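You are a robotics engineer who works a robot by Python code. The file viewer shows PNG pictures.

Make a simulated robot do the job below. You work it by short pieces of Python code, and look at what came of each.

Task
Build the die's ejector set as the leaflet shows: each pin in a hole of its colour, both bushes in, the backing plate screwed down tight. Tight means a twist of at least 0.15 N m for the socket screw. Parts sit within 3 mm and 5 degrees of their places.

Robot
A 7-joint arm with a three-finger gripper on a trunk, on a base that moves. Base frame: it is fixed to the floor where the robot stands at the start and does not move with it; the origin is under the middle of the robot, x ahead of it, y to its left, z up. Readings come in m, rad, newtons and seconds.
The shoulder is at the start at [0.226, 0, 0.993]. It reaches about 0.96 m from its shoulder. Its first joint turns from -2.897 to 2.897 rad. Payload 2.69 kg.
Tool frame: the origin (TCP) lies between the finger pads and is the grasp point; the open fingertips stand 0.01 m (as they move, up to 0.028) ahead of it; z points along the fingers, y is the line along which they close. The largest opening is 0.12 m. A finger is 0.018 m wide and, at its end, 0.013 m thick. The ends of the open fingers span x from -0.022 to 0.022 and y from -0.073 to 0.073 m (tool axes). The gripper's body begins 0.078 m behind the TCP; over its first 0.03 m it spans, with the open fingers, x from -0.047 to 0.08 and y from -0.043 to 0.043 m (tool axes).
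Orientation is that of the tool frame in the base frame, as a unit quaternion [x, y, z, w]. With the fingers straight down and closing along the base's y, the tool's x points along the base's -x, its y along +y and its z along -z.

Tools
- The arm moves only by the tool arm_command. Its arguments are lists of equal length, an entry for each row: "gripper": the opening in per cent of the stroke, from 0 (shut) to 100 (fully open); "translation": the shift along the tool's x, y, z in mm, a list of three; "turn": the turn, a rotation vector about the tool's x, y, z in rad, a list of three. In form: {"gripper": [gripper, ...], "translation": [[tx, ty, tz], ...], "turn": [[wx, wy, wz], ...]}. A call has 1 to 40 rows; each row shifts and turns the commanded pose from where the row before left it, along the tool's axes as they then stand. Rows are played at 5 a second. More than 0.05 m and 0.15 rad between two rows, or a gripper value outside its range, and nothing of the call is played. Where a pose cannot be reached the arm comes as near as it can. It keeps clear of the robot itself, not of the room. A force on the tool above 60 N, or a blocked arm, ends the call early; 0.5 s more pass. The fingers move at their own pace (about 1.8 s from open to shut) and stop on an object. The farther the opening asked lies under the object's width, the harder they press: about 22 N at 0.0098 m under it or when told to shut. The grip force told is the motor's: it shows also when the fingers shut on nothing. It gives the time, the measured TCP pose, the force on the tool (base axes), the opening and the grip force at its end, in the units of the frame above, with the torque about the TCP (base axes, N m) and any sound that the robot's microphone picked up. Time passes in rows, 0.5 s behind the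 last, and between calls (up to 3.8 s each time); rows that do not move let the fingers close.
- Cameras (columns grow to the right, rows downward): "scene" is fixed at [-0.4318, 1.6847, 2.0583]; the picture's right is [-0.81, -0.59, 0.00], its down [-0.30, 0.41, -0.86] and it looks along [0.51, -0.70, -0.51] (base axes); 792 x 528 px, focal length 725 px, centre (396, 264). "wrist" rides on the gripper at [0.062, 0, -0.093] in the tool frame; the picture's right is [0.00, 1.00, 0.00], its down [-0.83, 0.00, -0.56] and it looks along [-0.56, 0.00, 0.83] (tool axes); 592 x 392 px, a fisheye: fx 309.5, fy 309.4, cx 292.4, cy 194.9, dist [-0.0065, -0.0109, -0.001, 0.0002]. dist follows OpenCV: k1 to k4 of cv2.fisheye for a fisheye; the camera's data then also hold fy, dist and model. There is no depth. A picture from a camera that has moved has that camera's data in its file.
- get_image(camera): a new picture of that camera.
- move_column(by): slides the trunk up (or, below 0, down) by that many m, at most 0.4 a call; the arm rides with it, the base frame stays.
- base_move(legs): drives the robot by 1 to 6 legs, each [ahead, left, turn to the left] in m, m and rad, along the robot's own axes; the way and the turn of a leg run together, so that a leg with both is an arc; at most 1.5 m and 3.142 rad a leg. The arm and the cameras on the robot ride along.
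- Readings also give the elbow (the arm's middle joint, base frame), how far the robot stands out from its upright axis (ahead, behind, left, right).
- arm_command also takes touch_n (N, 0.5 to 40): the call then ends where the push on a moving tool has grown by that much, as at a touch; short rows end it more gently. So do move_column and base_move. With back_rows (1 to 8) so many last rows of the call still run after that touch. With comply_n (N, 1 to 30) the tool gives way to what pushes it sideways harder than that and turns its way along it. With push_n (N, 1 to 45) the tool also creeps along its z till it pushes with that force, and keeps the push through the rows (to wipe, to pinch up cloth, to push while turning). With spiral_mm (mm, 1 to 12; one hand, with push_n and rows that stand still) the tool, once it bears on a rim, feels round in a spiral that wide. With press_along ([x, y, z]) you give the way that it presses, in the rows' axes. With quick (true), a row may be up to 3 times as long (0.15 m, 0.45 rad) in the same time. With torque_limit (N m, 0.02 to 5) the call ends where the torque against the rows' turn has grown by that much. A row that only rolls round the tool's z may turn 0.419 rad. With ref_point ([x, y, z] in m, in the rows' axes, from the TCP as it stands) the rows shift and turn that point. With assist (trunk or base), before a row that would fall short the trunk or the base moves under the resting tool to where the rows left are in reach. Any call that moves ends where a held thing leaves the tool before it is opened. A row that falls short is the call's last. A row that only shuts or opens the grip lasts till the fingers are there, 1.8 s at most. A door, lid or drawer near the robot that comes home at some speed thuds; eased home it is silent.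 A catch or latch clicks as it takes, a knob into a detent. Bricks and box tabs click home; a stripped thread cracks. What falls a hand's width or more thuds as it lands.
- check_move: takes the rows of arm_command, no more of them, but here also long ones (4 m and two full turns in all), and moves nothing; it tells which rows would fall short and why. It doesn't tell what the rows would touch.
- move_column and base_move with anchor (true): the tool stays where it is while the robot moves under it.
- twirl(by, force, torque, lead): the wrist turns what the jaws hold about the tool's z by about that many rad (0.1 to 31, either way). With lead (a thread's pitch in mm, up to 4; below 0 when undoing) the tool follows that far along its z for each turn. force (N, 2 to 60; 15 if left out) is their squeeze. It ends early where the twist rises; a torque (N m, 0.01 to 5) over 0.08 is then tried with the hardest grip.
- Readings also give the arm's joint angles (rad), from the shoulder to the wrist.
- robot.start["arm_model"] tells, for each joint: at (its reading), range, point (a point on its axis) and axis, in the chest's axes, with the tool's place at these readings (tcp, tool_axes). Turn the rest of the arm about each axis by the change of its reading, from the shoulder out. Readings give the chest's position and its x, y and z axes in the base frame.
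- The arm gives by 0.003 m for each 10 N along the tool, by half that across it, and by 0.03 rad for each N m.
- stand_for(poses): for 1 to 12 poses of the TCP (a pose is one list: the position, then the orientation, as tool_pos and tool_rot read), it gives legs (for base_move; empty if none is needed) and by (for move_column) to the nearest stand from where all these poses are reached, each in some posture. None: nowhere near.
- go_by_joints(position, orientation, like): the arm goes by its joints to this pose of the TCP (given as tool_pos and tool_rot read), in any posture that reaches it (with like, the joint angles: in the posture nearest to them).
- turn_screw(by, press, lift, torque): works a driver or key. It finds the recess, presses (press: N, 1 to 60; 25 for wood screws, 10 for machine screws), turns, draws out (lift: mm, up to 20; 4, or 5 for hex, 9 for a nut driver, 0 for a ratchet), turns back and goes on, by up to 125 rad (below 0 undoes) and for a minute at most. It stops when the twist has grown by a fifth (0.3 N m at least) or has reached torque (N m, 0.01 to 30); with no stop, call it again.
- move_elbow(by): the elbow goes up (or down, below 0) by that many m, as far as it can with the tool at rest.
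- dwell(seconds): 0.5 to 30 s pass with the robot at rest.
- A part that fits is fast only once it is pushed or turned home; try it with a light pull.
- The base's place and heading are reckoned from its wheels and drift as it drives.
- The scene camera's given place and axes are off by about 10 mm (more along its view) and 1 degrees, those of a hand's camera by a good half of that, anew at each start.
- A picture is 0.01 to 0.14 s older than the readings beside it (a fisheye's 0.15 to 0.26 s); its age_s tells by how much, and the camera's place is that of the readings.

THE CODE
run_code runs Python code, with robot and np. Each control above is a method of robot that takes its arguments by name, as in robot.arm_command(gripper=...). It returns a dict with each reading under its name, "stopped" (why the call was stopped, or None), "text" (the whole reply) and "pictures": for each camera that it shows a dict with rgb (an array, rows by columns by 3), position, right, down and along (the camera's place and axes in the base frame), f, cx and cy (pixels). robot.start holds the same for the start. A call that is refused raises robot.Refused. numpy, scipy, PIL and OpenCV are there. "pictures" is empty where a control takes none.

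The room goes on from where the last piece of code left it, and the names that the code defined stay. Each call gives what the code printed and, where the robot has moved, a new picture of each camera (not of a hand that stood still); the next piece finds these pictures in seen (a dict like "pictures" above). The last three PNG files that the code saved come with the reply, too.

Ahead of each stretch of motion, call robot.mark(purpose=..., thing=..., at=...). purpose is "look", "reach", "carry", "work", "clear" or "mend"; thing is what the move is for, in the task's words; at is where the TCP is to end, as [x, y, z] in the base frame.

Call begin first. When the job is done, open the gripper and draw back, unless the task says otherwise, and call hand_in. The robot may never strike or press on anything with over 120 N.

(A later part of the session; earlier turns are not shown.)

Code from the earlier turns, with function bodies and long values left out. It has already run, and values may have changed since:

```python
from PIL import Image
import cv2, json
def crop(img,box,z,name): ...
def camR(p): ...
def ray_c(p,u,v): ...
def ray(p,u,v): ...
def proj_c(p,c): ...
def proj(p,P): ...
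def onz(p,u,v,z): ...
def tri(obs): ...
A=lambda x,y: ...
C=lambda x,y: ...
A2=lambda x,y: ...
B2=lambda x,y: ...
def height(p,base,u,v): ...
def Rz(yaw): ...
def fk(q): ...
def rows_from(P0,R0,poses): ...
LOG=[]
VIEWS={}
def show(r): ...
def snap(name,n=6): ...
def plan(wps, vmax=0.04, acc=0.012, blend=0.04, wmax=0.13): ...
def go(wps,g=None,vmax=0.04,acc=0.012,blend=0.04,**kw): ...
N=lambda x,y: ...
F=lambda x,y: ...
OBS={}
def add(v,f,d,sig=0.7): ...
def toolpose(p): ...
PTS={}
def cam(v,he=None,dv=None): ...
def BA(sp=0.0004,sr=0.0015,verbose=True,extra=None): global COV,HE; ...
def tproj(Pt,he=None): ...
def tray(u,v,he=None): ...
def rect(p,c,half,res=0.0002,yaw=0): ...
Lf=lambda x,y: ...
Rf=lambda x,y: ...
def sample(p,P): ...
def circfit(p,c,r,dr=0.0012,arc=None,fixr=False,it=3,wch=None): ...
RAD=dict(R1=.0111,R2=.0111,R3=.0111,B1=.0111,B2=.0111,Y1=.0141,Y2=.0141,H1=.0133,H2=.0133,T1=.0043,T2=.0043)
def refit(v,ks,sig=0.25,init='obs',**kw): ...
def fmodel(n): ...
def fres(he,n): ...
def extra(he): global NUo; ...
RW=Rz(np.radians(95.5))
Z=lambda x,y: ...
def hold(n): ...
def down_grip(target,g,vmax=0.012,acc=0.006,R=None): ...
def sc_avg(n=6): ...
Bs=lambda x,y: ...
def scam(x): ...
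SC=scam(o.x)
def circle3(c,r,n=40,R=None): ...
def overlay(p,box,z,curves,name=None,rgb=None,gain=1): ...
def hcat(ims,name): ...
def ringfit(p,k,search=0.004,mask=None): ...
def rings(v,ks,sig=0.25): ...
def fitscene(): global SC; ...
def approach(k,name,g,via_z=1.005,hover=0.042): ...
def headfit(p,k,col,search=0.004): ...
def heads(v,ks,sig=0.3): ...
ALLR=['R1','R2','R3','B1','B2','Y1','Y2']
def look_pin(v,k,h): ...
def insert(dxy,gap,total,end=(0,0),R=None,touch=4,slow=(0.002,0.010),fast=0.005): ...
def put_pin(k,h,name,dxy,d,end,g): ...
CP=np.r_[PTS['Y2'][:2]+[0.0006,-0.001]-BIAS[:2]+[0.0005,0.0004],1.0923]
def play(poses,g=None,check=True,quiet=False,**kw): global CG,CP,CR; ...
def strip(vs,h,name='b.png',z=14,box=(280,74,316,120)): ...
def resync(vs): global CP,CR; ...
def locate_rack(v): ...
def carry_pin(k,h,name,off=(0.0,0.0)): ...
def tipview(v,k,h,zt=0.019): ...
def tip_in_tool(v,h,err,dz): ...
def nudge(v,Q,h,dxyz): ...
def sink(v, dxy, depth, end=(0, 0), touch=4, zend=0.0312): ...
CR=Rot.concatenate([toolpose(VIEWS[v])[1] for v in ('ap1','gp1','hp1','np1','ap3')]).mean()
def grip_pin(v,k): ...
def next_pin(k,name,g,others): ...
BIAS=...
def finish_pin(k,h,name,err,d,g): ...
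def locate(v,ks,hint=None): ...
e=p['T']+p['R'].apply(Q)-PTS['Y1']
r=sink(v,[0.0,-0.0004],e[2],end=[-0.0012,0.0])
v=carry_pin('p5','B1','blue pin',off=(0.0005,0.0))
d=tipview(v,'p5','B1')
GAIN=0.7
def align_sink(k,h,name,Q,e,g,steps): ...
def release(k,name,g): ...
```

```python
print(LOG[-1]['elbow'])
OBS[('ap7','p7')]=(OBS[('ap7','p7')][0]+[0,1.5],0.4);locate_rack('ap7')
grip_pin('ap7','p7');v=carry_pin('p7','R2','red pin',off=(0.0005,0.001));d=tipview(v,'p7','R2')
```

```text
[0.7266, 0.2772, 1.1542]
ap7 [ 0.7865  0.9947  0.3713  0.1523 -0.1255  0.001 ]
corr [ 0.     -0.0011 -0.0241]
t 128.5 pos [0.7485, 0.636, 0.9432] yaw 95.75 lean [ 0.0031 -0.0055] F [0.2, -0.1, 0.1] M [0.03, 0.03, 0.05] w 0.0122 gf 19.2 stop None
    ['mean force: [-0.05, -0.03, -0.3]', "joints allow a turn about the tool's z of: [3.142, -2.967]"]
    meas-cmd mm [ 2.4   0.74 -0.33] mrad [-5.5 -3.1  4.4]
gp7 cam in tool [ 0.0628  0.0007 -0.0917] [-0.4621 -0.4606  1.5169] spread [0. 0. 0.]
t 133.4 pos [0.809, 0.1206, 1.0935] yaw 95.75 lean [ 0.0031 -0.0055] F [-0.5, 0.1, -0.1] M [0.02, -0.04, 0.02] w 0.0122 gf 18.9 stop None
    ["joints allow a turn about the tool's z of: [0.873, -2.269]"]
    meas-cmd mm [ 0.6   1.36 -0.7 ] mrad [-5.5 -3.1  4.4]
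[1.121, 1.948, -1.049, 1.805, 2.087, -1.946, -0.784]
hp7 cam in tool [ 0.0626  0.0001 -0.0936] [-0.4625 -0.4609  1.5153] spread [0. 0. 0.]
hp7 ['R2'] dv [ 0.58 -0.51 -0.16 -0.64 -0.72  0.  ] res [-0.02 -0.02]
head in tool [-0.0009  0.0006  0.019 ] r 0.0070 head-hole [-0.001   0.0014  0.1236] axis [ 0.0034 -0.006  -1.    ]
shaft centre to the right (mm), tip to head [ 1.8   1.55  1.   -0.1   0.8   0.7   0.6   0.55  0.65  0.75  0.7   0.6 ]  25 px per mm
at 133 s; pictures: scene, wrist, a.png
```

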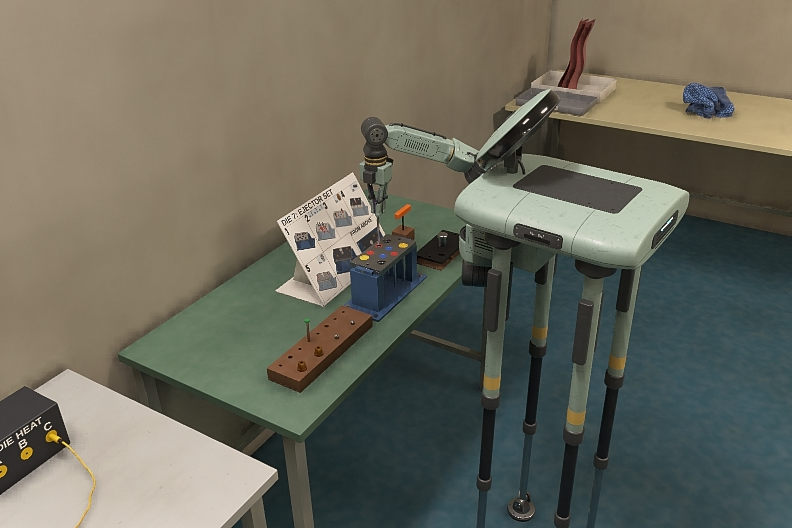

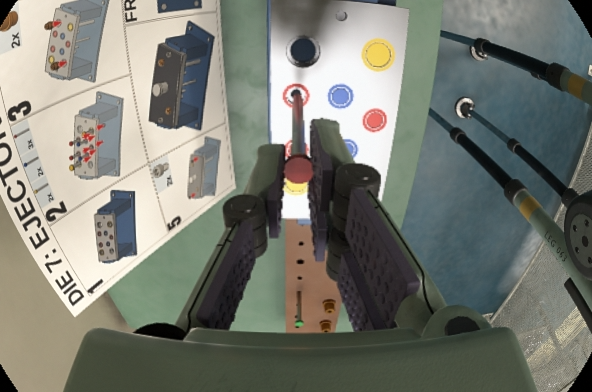

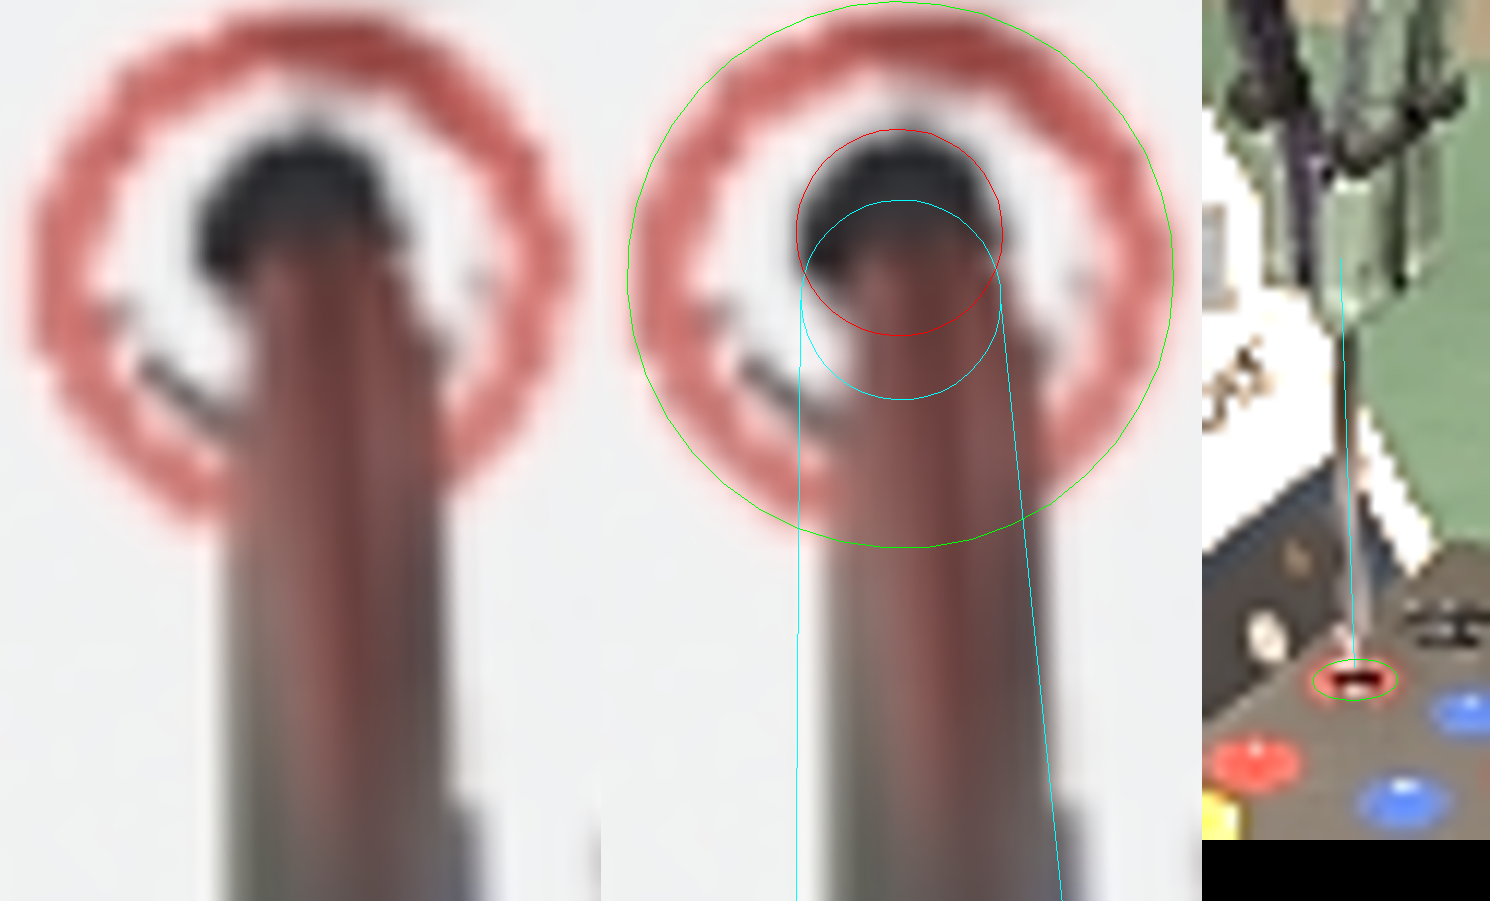

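```python
ok=finish_pin('p7','R2','red pin',[-0.0011,0.0002],d,24)
add('ap5',lambda x,y:(x,y),dict(b0=(390,116)),1);add('ap6',lambda x,y:(x,y),dict(b0=(380,44)),1);add('ap7',lambda x,y:(x,y),dict(b1=(380.5,89)),1)
add('ap6',lambda x,y:(x,y),dict(b1=(371,136)),1)
for k in ('b0','b1'):
    X,e=tri([(cam(v),*OBS[(v,kk)][0]) for v,kk in OBS if kk==k]);PTS[k]=X;print(k,X,np.round(e,1).tolist())
Image.fromarray(np.hstack([rect(cam(v),PTS[k],0.025,0.000125) for v,k in (('ap5','b0'),('ap6','b0'),('ap7','b1'),('ap2','b1'))])).save('b.png')
```

```text
t 134.1 pos [0.8112, 0.1196, 1.0875] yaw 95.75 lean [ 0.0031 -0.0055] F [-0.7, 0.1, -0.9] M [0.0, -0.03, 0.01] w 0.0122 gf 19.2 stop None
    ["joints allow a turn about the tool's z of: [0.873, -2.269]"]
    meas-cmd mm [ 2.03  0.5  -0.61] mrad [-5.5 -3.1  4.4]
np7_44 cam in tool [ 0.062   0.0003 -0.0921] [-0.4617 -0.4603  1.5177] spread [0. 0. 0.]
np7_44 ['R2'] dv [-0.33 -0.16 -0.03 -0.2   0.4   0.  ] res [ 0.01 -0.  ]
tip-hole mm [-0.1  -0.21 -3.07]
np7_44 ['R2'] dv [-0.33 -0.16 -0.03 -0.2   0.4   0.  ] res [ 0.01 -0.  ]
head in tool [-0.001   0.0006  0.019 ] r 0.0070 head-hole [0.0002 0.001  0.1169] axis [ 0.0021 -0.0061 -1.    ]
shaft centre to the right (mm), tip to head [ 0.3   0.3   0.95  0.2   0.2   0.05  0.   -0.05  0.35  0.3   0.25  0.2 ]  25 px per mm
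t 139.0 pos [0.8106, 0.1206, 0.986] yaw 95.75 lean [ 0.0031 -0.0055] F [-0.5, 0.1, -1.1] M [-0.01, 0.03, 0.01] w 0.0122 gf 19.0 stop None
    ["joints allow a turn about the tool's z of: [1.396, -2.269]"]
    meas-cmd mm [1.92 2.3  0.46] mrad [-5.5 -3.1  4.4]
t 139.7 pos [0.8105, 0.1206, 0.9848] yaw 95.75 lean [ 0.0031 -0.0055] F [0.0, 0.3, -0.5] M [-0.01, -0.04, -0.04] w 0.0282 gf 0.1 stop None
    ['mean force: [0.11, -0.23, -0.09]', "joints allow a turn about the tool's z of: [1.396, -2.269]"]
    meas-cmd mm [ 1.82  2.3  -0.74] mrad [-5.5 -3.1  4.4]
op7 cam in tool [ 0.0637 -0.0005 -0.0924] [-0.4636 -0.463   1.5164] spread [0. 0. 0.]
TCP-hole [0.0009 0.0008 0.0335]
b0 [0.6961 0.5402 0.8584] [[-0.1, 0.1], [0.1, -0.1], [0.3, 0.1], [-0.6, -0.0], [0.3, 0.1]]
b1 [0.6892 0.6142 0.8599] [[0.1, -0.0], [0.3, -0.1], [-0.5, 0.1]]
at 140 s; pictures: scene, wrist, a.png, c.png, b.png
```

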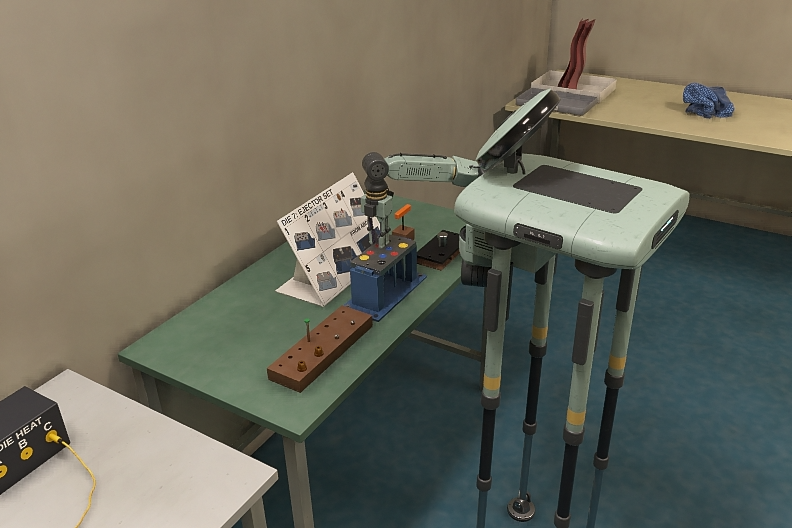

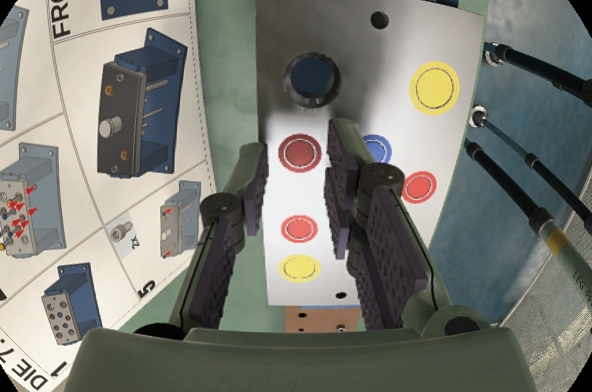

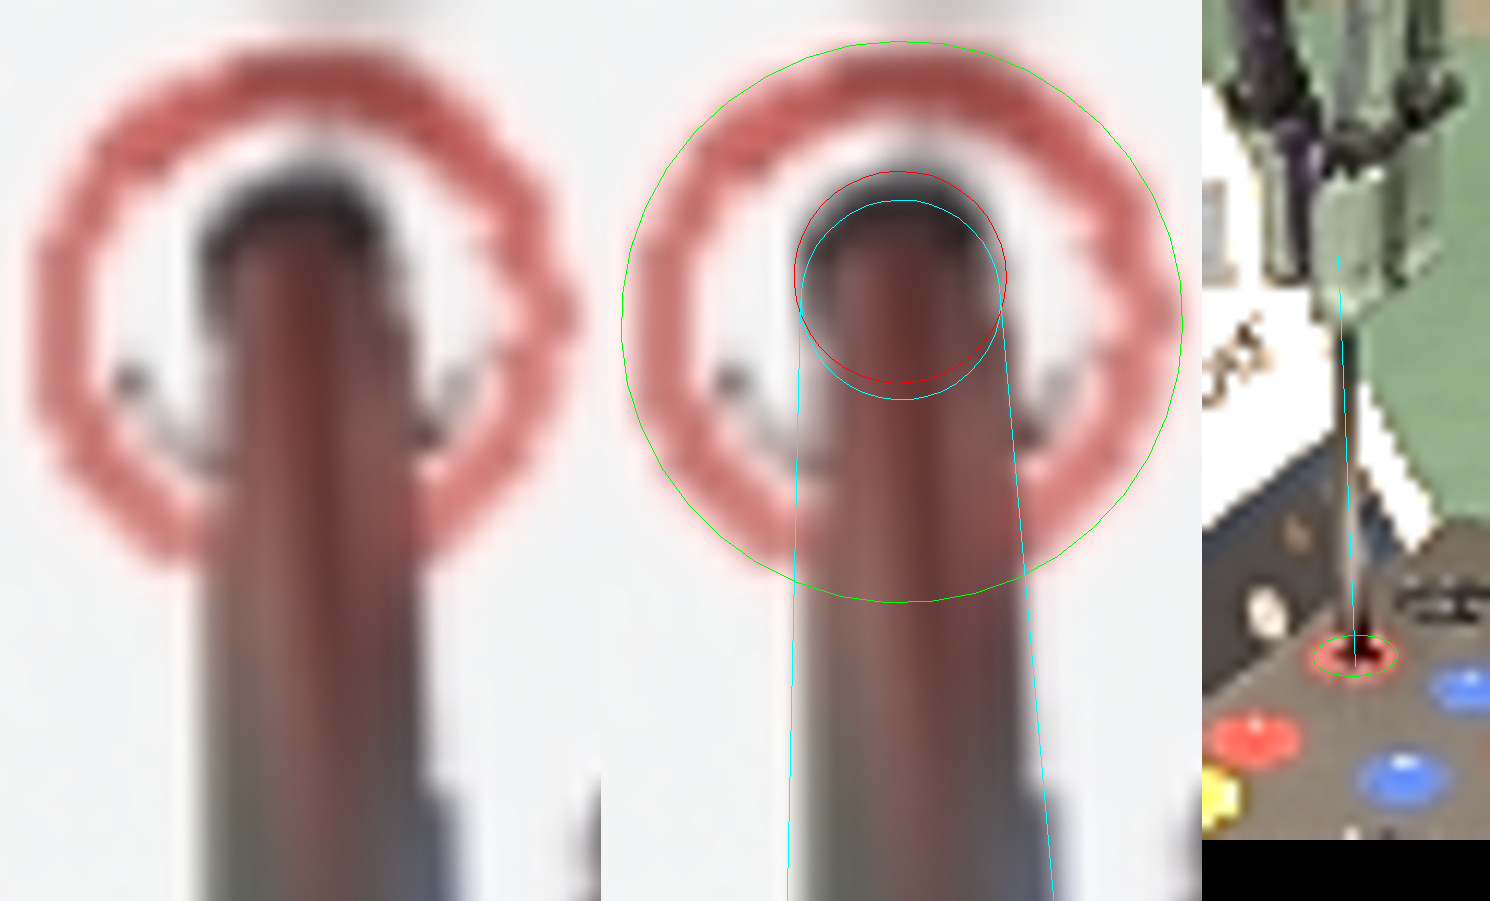

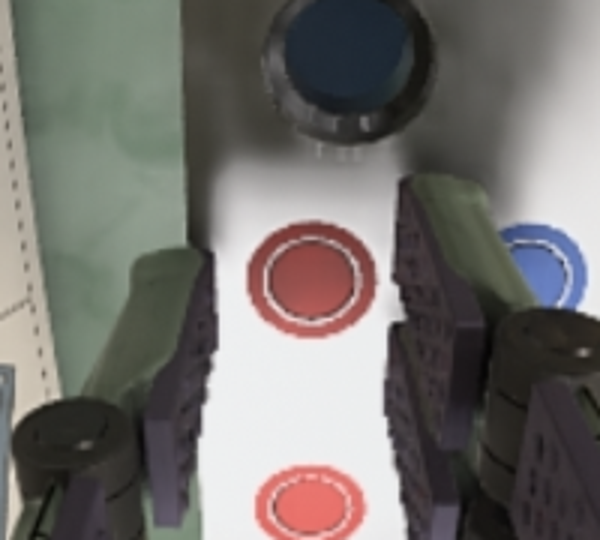

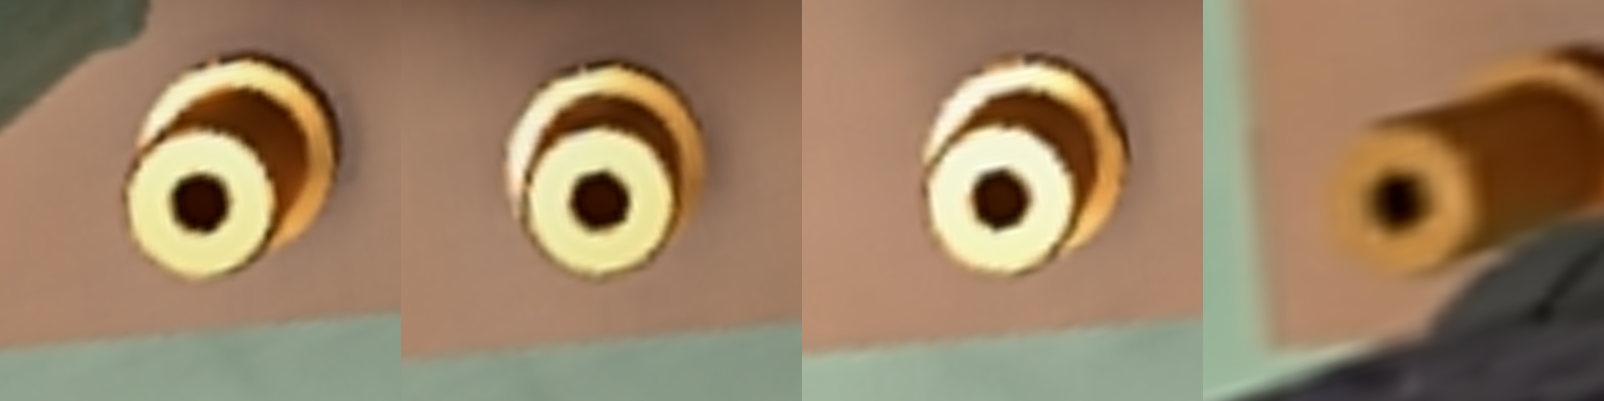

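```python
def ringfit(p,k,search=0.004):
    c=PTS[k].copy();ro=RAD[k];w={'R':[1,-.5,-.5],'B':[-1,0,1],'Y':[.5,.5,-1]}[k[0]]
    res=0.0002;I=rect(p,c,ro+0.002+search,res).astype(np.float32)@np.array(w,np.float32)
    n=int(round((ro+0.002)/res));a=np.arange(-n,n+1)*res;rr=np.hypot(*np.meshgrid(a,a));Tm=(rr<ro).astype(np.float32);Tm[(rr<ro-0.003)&(rr>ro-0.004)]=0.4
    m=cv2.matchTemplate(I,Tm,cv2.TM_CCOEFF_NORMED);i,j=np.unravel_index(m.argmax(),m.shape)
    c[0]-=(i-(m.shape[0]-1)/2)*res;c[1]-=(j-(m.shape[1]-1)/2)*res
    c2,r2,e=circfit(p,c,ro,dr=0.001)
    return c2,r2,e,m.max(),c
# the bush and screw holes against the rings, from close views
for v,ks in (('op7',['H1','T1']),('op2',['H2']),('sp4',['H2']),('hp5',['H1','T1']),('v2',['H1','T1','T2']),('hp2',['H2']),('op6',['T1'])):
    p=locate(v,ALLR) if v!='v2' else cam(v)
    for k in ks:
        c,r_,e=circfit(p,PTS[k],RAD[k],dr=0.001);print('   ',k,np.round((c-PTS[k])*1000,2),'%.2f %.2f'%(r_*1000,e))
        if k[0]=='H': c,r_,e=circfit(p,PTS[k]-[0,0,.0063],.0102,dr=0.001);print('       inner',np.round((c-PTS[k])*1000,2),'%.2f %.2f'%(r_*1000,e))
PTS['b0'][2]=PTS['b1'][2]=0.8592
v=approach('b0','bush',32)
def darkspot(p,c,ri,ro,search=0.004):
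    c=np.array(c,float);res=0.0001;I=rect(p,c,ro+search,res).astype(np.float32).mean(2)
    n=int(round(ro/res));a=np.arange(-n,n+1)*res;rr=np.hypot(*np.meshgrid(a,a));Tm=np.where(rr<ri,-1/(rr<ri).sum(),np.where(rr<ro,1/((rr>=ri)&(rr<ro)).sum(),0)).astype(np.float32)
    m=cv2.matchTemplate(I,Tm,cv2.TM_CCORR);i,j=np.unravel_index(m.argmax(),m.shape)
    c[0]-=(i-(m.shape[0]-1)/2)*res;c[1]-=(j-(m.shape[1]-1)/2)*res
    return circfit(p,c,ri,dr=0.001,wch=[1,1,1])
p=cam(v);c,r_,e=darkspot(p,PTS['b0'],0.004,0.008);print(c-PTS['b0'],r_,e,'top-TCP',c-p['T'])
overlay(p,(236,90,356,210),8,[(circle3(c,r_),'cyan'),(circle3(c,.01),'cyan'),(circle3(c-[0,0,.015],.013),'lime')],'a.png')
```

```text
op7 ['R1', 'R2', 'R3', 'Y1', 'Y2'] dv [ 0.26  0.12  0.39 -1.39 -1.7   1.17] res [-0.15 -0.11 -0.02  0.02 -0.05  0.22  0.13 -0.01  0.09 -0.12]
    H1 [ 0.37 -0.11  0.  ] 13.47 0.14
       inner [ 0.22 -0.14 -6.3 ] 10.43 0.13
    T1 [ 0.18 -0.15  0.  ] 4.22 0.05
op2 ['R3', 'B2', 'Y2'] dv [-0.07  0.42  0.2  -0.39  0.19  1.65] res [-0.12  0.08  0.05 -0.01  0.08 -0.06]
    H2 [0.28 0.45 0.  ] 13.43 0.18
       inner [ 0.2   0.53 -6.3 ] 10.29 0.15
sp4 ['R3', 'B2'] dv [-0.    0.41  1.82 -0.32  0.12  1.49] res [-0.07  0.08  0.08 -0.06]
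    H2 [0.28 0.46 0.  ] 13.49 0.15
       inner [ 0.12  0.68 -6.3 ] 10.33 0.12
hp5 ['B1', 'Y1'] dv [ 0.34 -0.23  1.11  0.04 -0.5   1.12] res [-0.04  0.18  0.04 -0.17]
    H1 [-0.24  0.08  0.  ] 13.10 0.17
       inner [-0.04 -0.05 -6.3 ] 10.30 0.14
    T1 [-0.38 -0.04  0.  ] 4.24 0.16
    H1 [ 0.03 -0.04  0.  ] 13.34 0.15
       inner [-0.15  0.08 -6.3 ] 10.44 0.16
    T1 [0.08 0.07 0.  ] 4.08 0.10
    T2 [ 0.07 -0.07  0.  ] 4.16 0.16
hp2 ['R3', 'B2'] dv [ 0.78  1.96  0.68  1.85 -0.86  0.16] res [-0.13  0.04  0.1   0.01]
    H2 [-0.13  1.19  0.  ] 12.60 0.22
       inner [ 0.27  0.66 -6.3 ] 10.17 0.14
op6 ['R1', 'B2', 'Y1'] dv [ 0.15 -0.19 -1.66 -2.04  0.48  0.77] res [ 0.02  0.07  0.03 -0.13 -0.04  0.02]
    T1 [ 0.02 -0.2   0.  ] 4.22 0.07
t 143.7 pos [0.6964, 0.5398, 0.9019] yaw 95.75 lean [0.0028 0.0001] F [0.7, 0.1, -0.7] M [-0.02, 0.01, -0.04] w 0.0383 gf 0.2 stop None
    ["joints allow a turn about the tool's z of: [2.967, -3.142]"]
    meas-cmd mm [ 1.74  0.43 -0.3 ] mrad [ 0.1 -2.8  4.4]
ab0 cam in tool [ 0.0611 -0.0006 -0.0917] [-0.4635 -0.4613  1.5177] spread [0. 0. 0.]
[ 0.0005 -0.0018  0.    ] 0.003715262395692985 0.0896546467995423 top-TCP [-0.0001 -0.0018 -0.0423]
at 144 s; pictures: scene, wrist, a.png
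```

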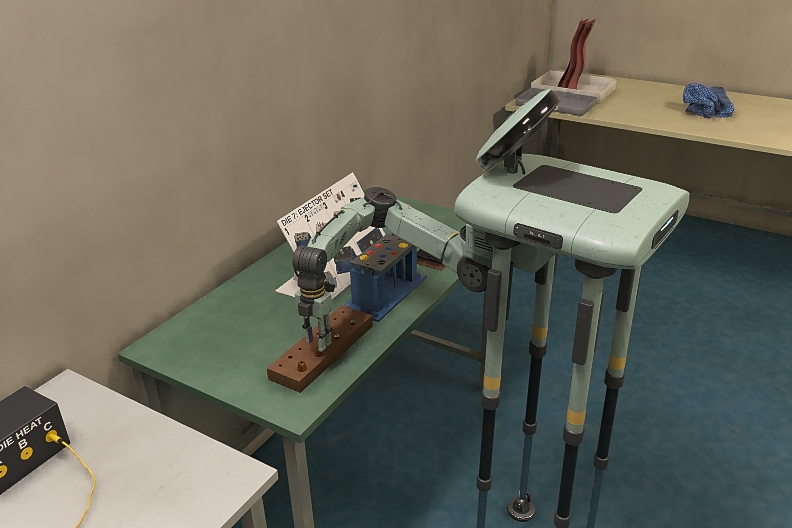

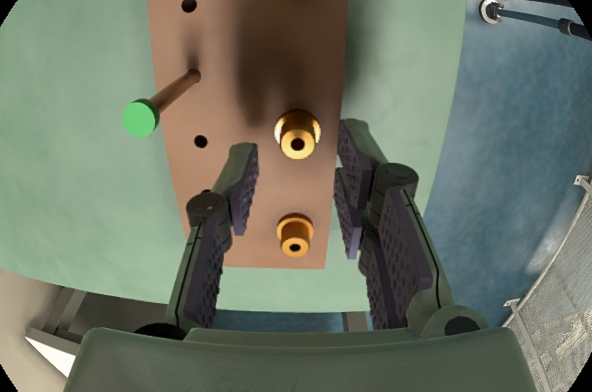

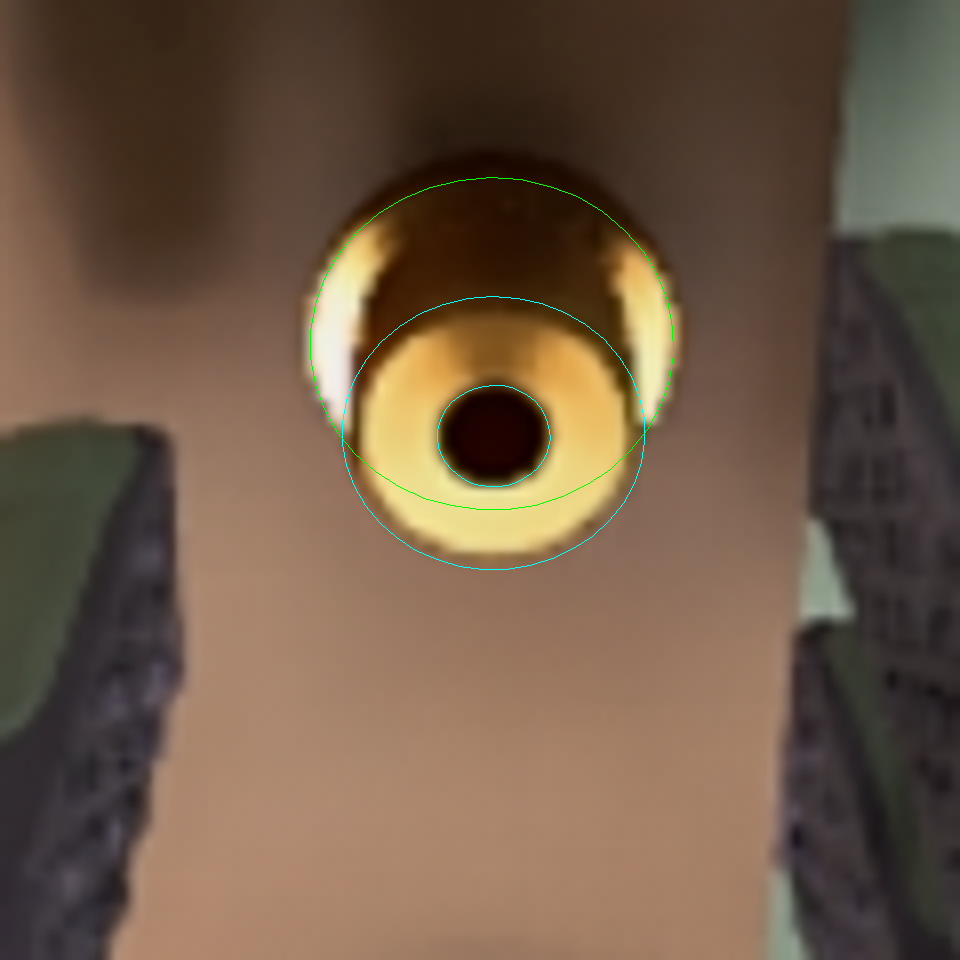

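```python
PTS['H2']=PTS['H2']+[0.00025,0.0005,0]
def grip_bush(k,c,p):
    d=c-p['T']-[-0.0005,0.0004,-0.017];print('corr',d);r=down_grip(CP+d,7,R=RW);assert r['width']>0.016 and r['grip_force']>8
    snap('g'+k,4)
def carry_bush(k,h):
    H=PTS[h];robot.mark(purpose='carry',thing='bush',at=list(H+[0,0,0.032]))
    E=H+[0.0005,-0.0003,0.061]-BIAS
    ps=plan([([CP[0],CP[1],1.03],RW),(np.r_[E[:2],1.03],RW),(E+[0,0,0.003],RW)],blend=[0.1,0.012],acc=0.009)
    r=play(ps+[(E+[0,0,0.001],RW),(E,RW)]);v='h'+k;snap(v,10);return v
def bushview(v,h,zt=0.017):
    p=locate(v,ALLR);c,r_,e=darkspot(p,p['T']+p['R'].apply([0,0.0005,zt]),0.0038,0.008);H=PTS[h];ax=p['R'].apply([0,0,1])
    print('top in tool',p['R'].inv().apply(c-p['T']),'r %.4f'%r_,'top-hole',c-H,'axis',ax)
    sa=sc_avg();u,w=proj(SC,c).round().astype(int);b2=(u-14,w-16,u+14,w+24)
    cur=[(circle3(c,r_),'cyan'),(circle3(c+ax*.015,.013),'cyan'),(circle3(c+ax*.02,.013),'cyan'),(circle3(c+ax*.034,.01),'magenta'),(circle3(H,RAD[h]),'lime')]
    hcat([overlay(p,(268,112,328,192),9,[],gain=1.3),overlay(p,(268,112,328,192),9,cur,gain=1.3),overlay(SC,b2,18,cur[3:],rgb=sa,gain=1.6)],'a.png')
    return c-H+ax*0.034*[1,1,0]
grip_bush('b0',c,p);v=carry_bush('b0','H2');d=bushview(v,'H2')
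```

```text
corr [ 0.0004 -0.0022 -0.0253]
t 145.8 pos [0.6962, 0.5378, 0.8753] yaw 95.75 lean [0.0028 0.0001] F [0.0, 0.1, 0.0] M [0.01, -0.02, 0.01] w 0.0191 gf 21.6 stop None
    ['mean force: [0.06, -0.08, -0.29]', "joints allow a turn about the tool's z of: [2.967, -3.142]"]
    meas-cmd mm [ 1.1   0.66 -1.57] mrad [ 0.1 -2.8  4.4]
gb0 cam in tool [ 0.0623 -0.0008 -0.0929] [-0.4608 -0.4617  1.5167] spread [0. 0. 0.]
t 149.7 pos [0.7384, 0.1972, 1.012] yaw 95.75 lean [0.0042 0.0016] F [0.1, 0.1, -1.7] M [-0.04, 0.01, -0.01] w 0.0191 gf 22.0 stop None
    ["joints allow a turn about the tool's z of: [1.222, -2.618]"]
    meas-cmd mm [ 0.55  1.54 -1.34] mrad [ 1.6 -4.2  4.4]
hb0 cam in tool [ 0.0629 -0.0011 -0.0934] [-0.4623 -0.4605  1.5188] spread [0. 0. 0.]
hb0 ['R3', 'B2', 'Y2'] dv [ 0.61 -0.15  0.71 -1.02 -0.94  2.24] res [-0.26  0.05  0.05 -0.01  0.17 -0.04]
top in tool [-0.0015  0.0003  0.017 ] r 0.0038 top-hole [-0.0001  0.0012  0.0448] axis [ 0.0042  0.0004 -1.    ]
at 150 s; pictures: scene, wrist, a.png
```

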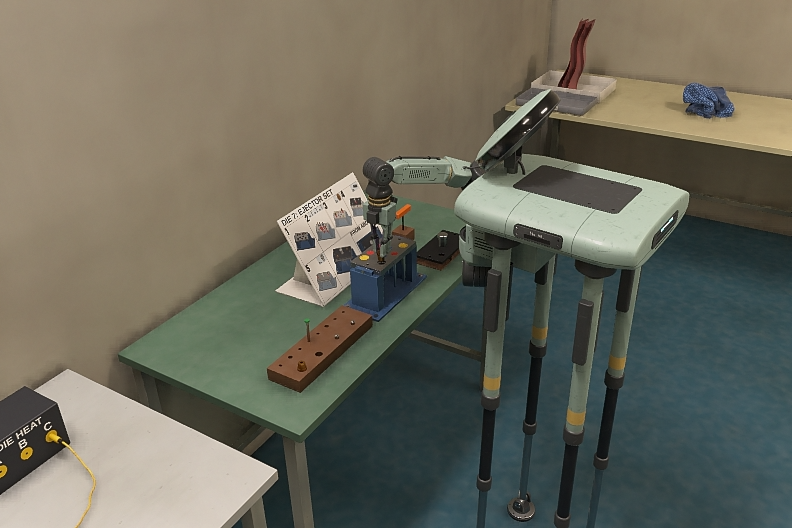

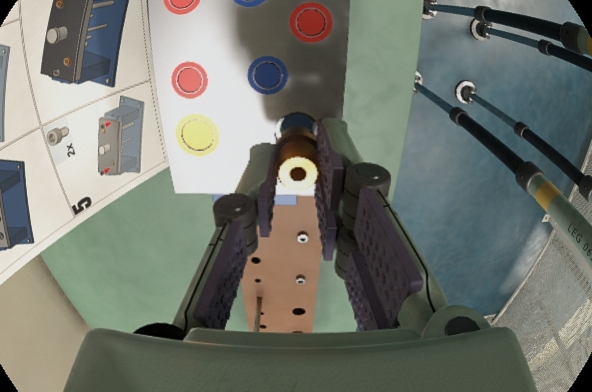

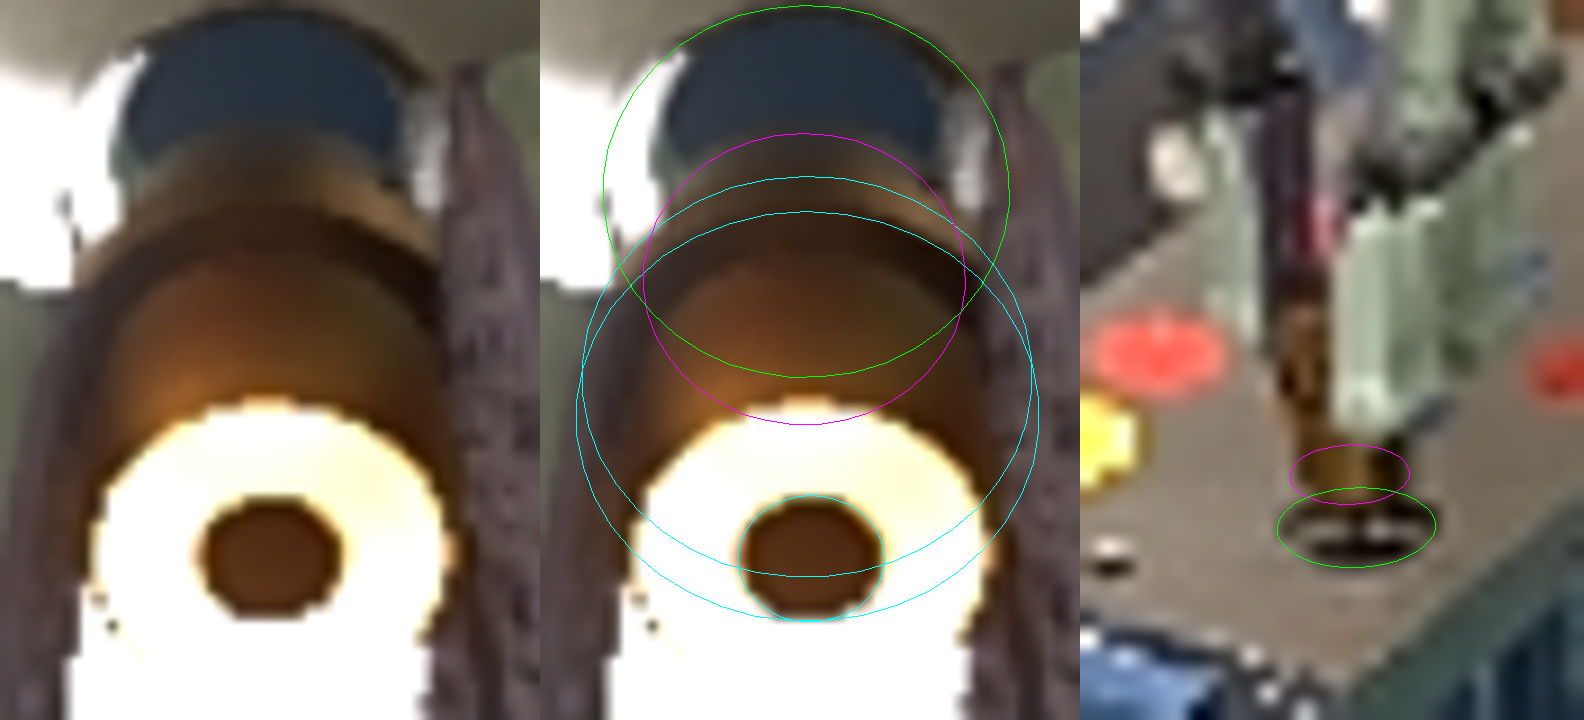

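```python
def seat_bush(k,h,err,ztop):
    Q=tip_in_tool('h'+k,h,err,ztop-0.035);e=np.r_[err,ztop-0.035]
    for zt_ in (-0.002,-0.0035):
        v='n%s_%d'%(k,len(VIEWS));e=nudge(v,Q,h,np.r_[-e[:2]*GAIN,min(-0.0005,zt_-e[2])])
        if np.linalg.norm(e[:2])<0.001: break
    P0=CP+np.r_[-e[:2]*0.65,0];tot=e[2]+0.020+0.003
    r=play([(P0-[0,0,z],CR) for z in np.linspace(0,tot,12)[1:]],touch_n=5)
    snap('s'+k,6);return bushview('s'+k,h,0.0165)
seat_bush('b0','H2',[0.0,0.0008],0.0453)
```

```text
t 150.4 pos [0.7402, 0.1959, 1.0014] yaw 95.75 lean [0.0028 0.0001] F [-0.4, -0.8, -0.4] M [0.01, 0.0, 0.04] w 0.0191 gf 21.3 stop None
    ["joints allow a turn about the tool's z of: [1.396, -2.618]"]
    meas-cmd mm [2.35 0.8  0.36] mrad [ 0.1 -2.8  4.4]
nb0_49 cam in tool [ 0.0615 -0.0001 -0.0925] [-0.4626 -0.4617  1.5172] spread [0. 0. 0.]
nb0_49 ['R1', 'R3', 'B2', 'Y2'] dv [-0.16 -0.17  3.28 -1.15 -0.83  3.05] res [ 0.08 -0.08 -0.17  0.09 -0.05  0.01  0.15 -0.02]
tip-hole mm [0.41 0.12 1.87]
t 153.0 pos [0.7403, 0.1956, 0.9825] yaw 95.75 lean [0.0055 0.0031] F [-0.1, 0.3, 1.3] M [0.03, -0.01, -0.03] w 0.0191 gf 21.3 stop stopped in row 11: the force on the tool changed by as much as was asked; the commanded pose now lies on the row's line, as far along as the tool got
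    ["joints allow a turn about the tool's z of: [1.571, -2.618]", "stopped in row 11: the force on the tool changed by as much as was asked; the commanded pose now lies on the row's line, as far along as the tool got"]
    meas-cmd mm [2.72 0.58 0.  ] mrad [ 3.1 -5.5  4.4]
sb0 cam in tool [ 0.0614  0.0016 -0.0934] [-0.4629 -0.4588  1.5169] spread [0. 0. 0.]
sb0 ['R3', 'B2', 'Y2'] dv [ 0.19  0.08 -0.28 -1.52 -0.11  2.34] res [-0.21  0.1   0.03  0.01  0.18 -0.12]
top in tool [-0.0012  0.0003  0.0165] r 0.0037 top-hole [-0.0001  0.0002  0.0148] axis [ 0.0043  0.0011 -1.    ]
at 153 s; pictures: scene, wrist, a.png
```

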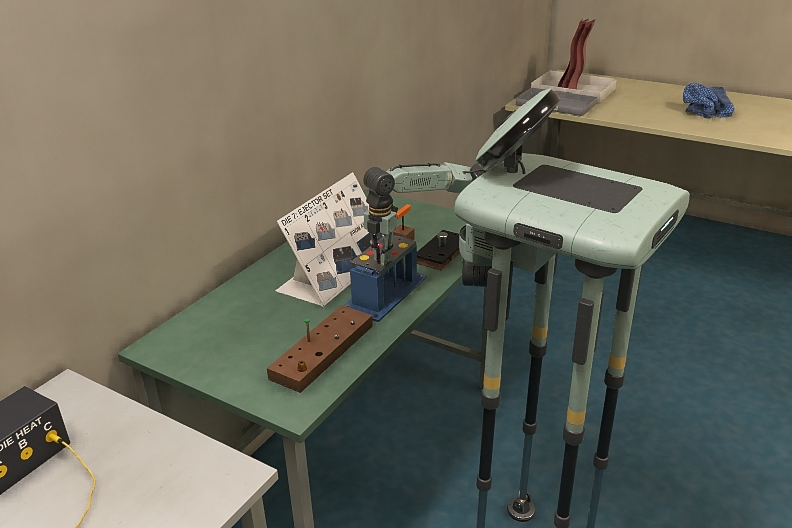

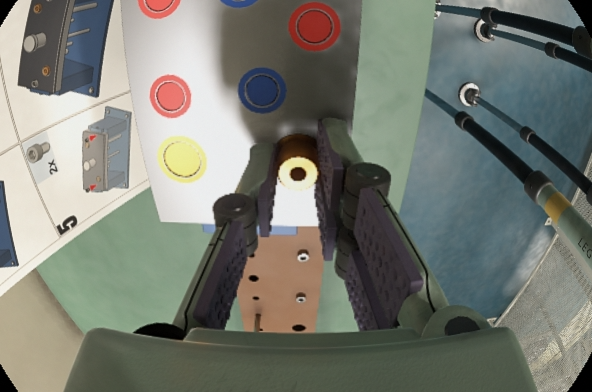

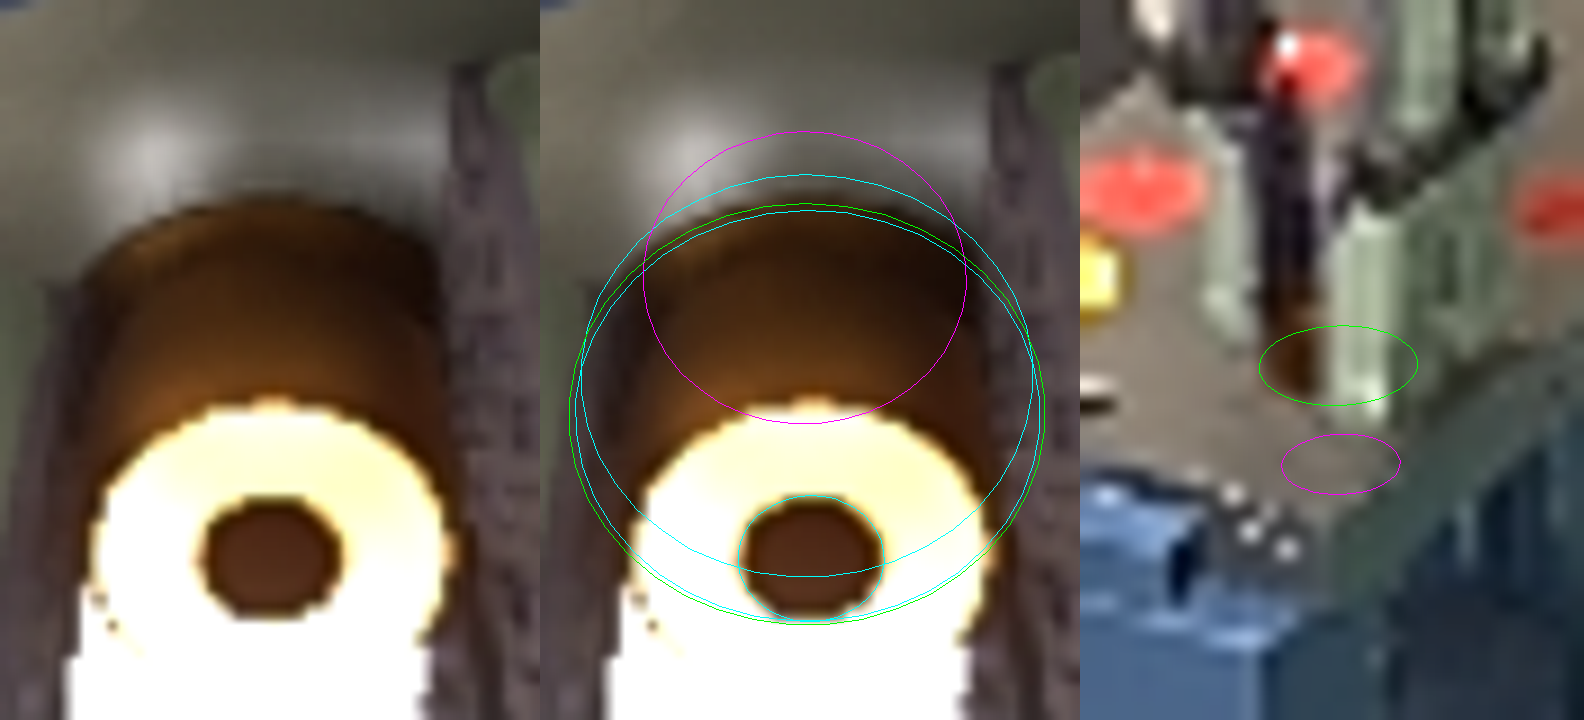

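```python
release('b0','bush',32)
v=approach('b1','bush',32,via_z=1.018)
p=cam(v);c,r_,e=darkspot(p,PTS['b1'],0.0038,0.008);print(c-PTS['b1'],r_,e,'top-TCP',c-p['T'])
overlay(p,(236,90,356,210),6,[(circle3(c,r_),'cyan'),(circle3(c-[0,0,.015],.013),'lime')],'a.png')
```

```text
t 153.8 pos [0.7405, 0.1953, 0.9825] yaw 95.75 lean [0.0042 0.0016] F [0.7, -0.8, 0.2] M [-0.01, -0.01, -0.01] w 0.0381 gf 0.1 stop None
    ['mean force: [-0.13, 0.14, 0.23]', "joints allow a turn about the tool's z of: [1.571, -2.618]"]
    meas-cmd mm [2.92 0.28 0.  ] mrad [ 1.6 -4.2  4.4]
ob0 cam in tool [ 0.0615  0.0017 -0.0933] [-0.4629 -0.4608  1.5162] spread [0. 0. 0.]
t 157.8 pos [0.6885, 0.6144, 0.9026] yaw 95.75 lean [0.0056 0.0003] F [-0.2, 0.6, 0.3] M [0.02, 0.01, 0.01] w 0.0381 gf 0.0 stop None
    ["joints allow a turn about the tool's z of: [2.967, -3.142]"]
    meas-cmd mm [0.75 1.03 0.4 ] mrad [ 0.3 -5.6  4.4]
ab1 cam in tool [ 0.0605 -0.0006 -0.0921] [-0.465  -0.46    1.5176] spread [0. 0. 0.]
[-0.0006 -0.0005  0.    ] 0.003818303358836156 0.1040716788220403 top-TCP [ 0.     -0.0015 -0.0432]
at 158 s; pictures: scene, wrist, c.png, a.png
```

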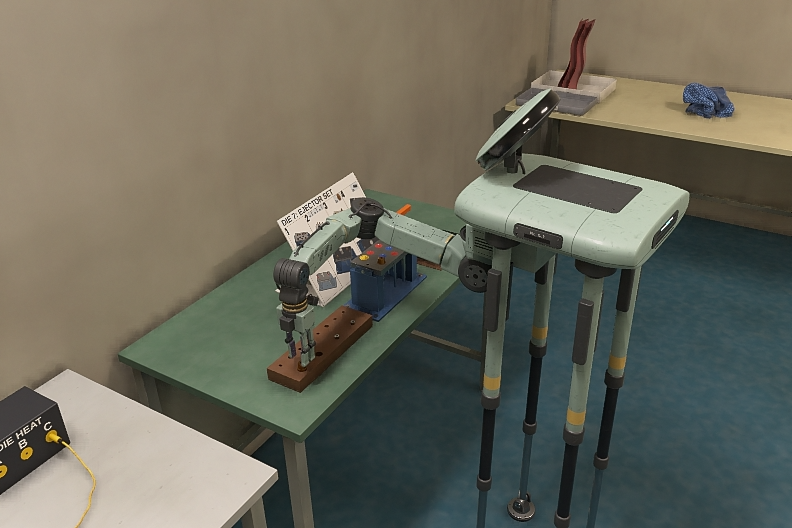

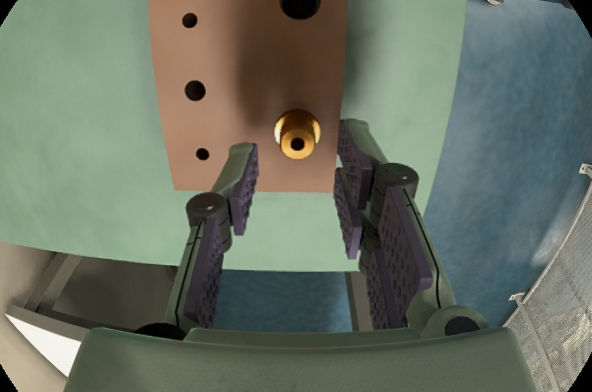

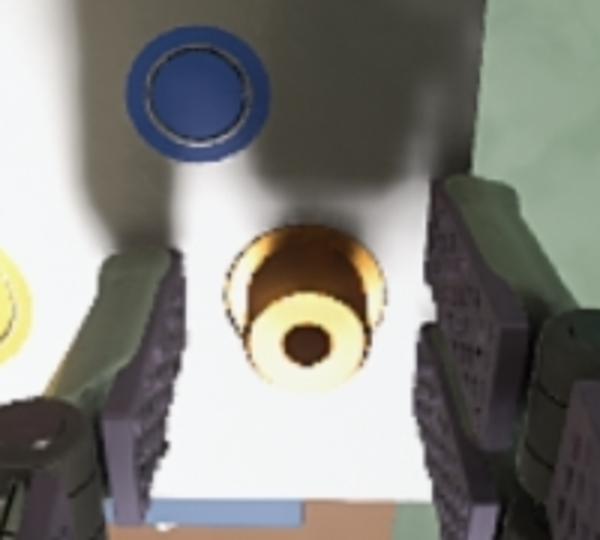

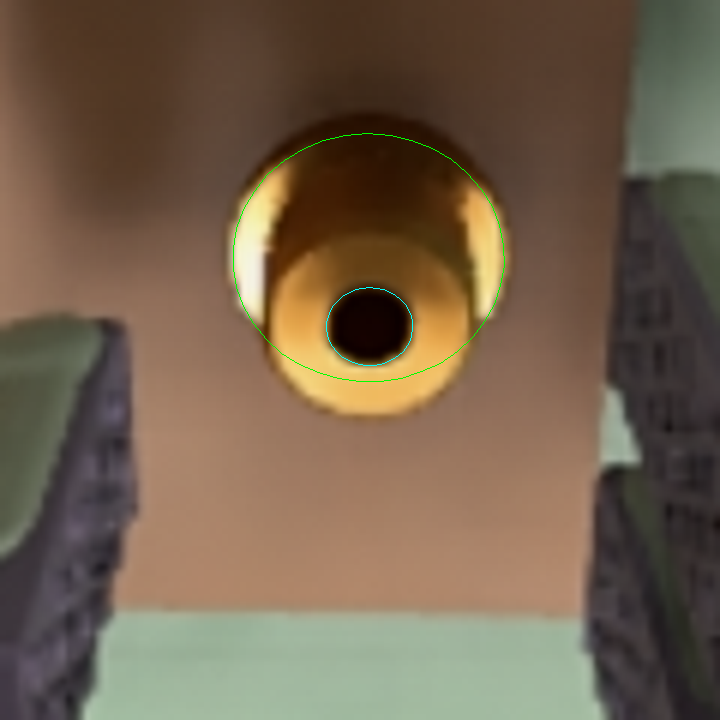

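```python
grip_bush('b1',c+[0,-0.0002,0.0009],p);v=carry_bush('b1','H1');d=bushview(v,'H1',0.0165)
```

```text
corr [ 0.0005 -0.0021 -0.0253]
t 159.8 pos [0.6898, 0.6121, 0.876] yaw 95.75 lean [0.0028 0.0001] F [0.0, -1.1, 0.0] M [0.02, 0.0, 0.03] w 0.0193 gf 20.9 stop None
    ['mean force: [0.03, -0.12, 0.0]', "joints allow a turn about the tool's z of: [2.967, -3.142]"]
    meas-cmd mm [ 1.52  0.8  -0.87] mrad [ 0.1 -2.8  4.4]
gb1 cam in tool [ 0.0613  0.0009 -0.0931] [-0.4605 -0.4626  1.5161] spread [0. 0. 0.]
t 164.7 pos [0.8084, 0.081, 1.0152] yaw 95.75 lean [0.0056 0.0003] F [-0.1, -0.3, -0.9] M [-0.02, 0.0, -0.05] w 0.0193 gf 20.3 stop None
    ["joints allow a turn about the tool's z of: [0.873, -2.094]"]
    meas-cmd mm [1.72 1.01 1.87] mrad [ 0.3 -5.6  4.4]
hb1 cam in tool [ 0.0623 -0.0009 -0.0904] [-0.4648 -0.4596  1.517 ] spread [0. 0. 0.]
hb1 ['R3', 'Y1', 'Y2'] dv [ 0.45  0.53 -0.18 -0.82 -0.27 -0.13] res [-0.06  0.1   0.    0.01  0.05 -0.12]
top in tool [0.0002 0.0003 0.0165] r 0.0037 top-hole [0.0007 0.     0.0462] axis [ 0.0041 -0.0003 -1.    ]
at 165 s; pictures: scene, wrist, a.png
```

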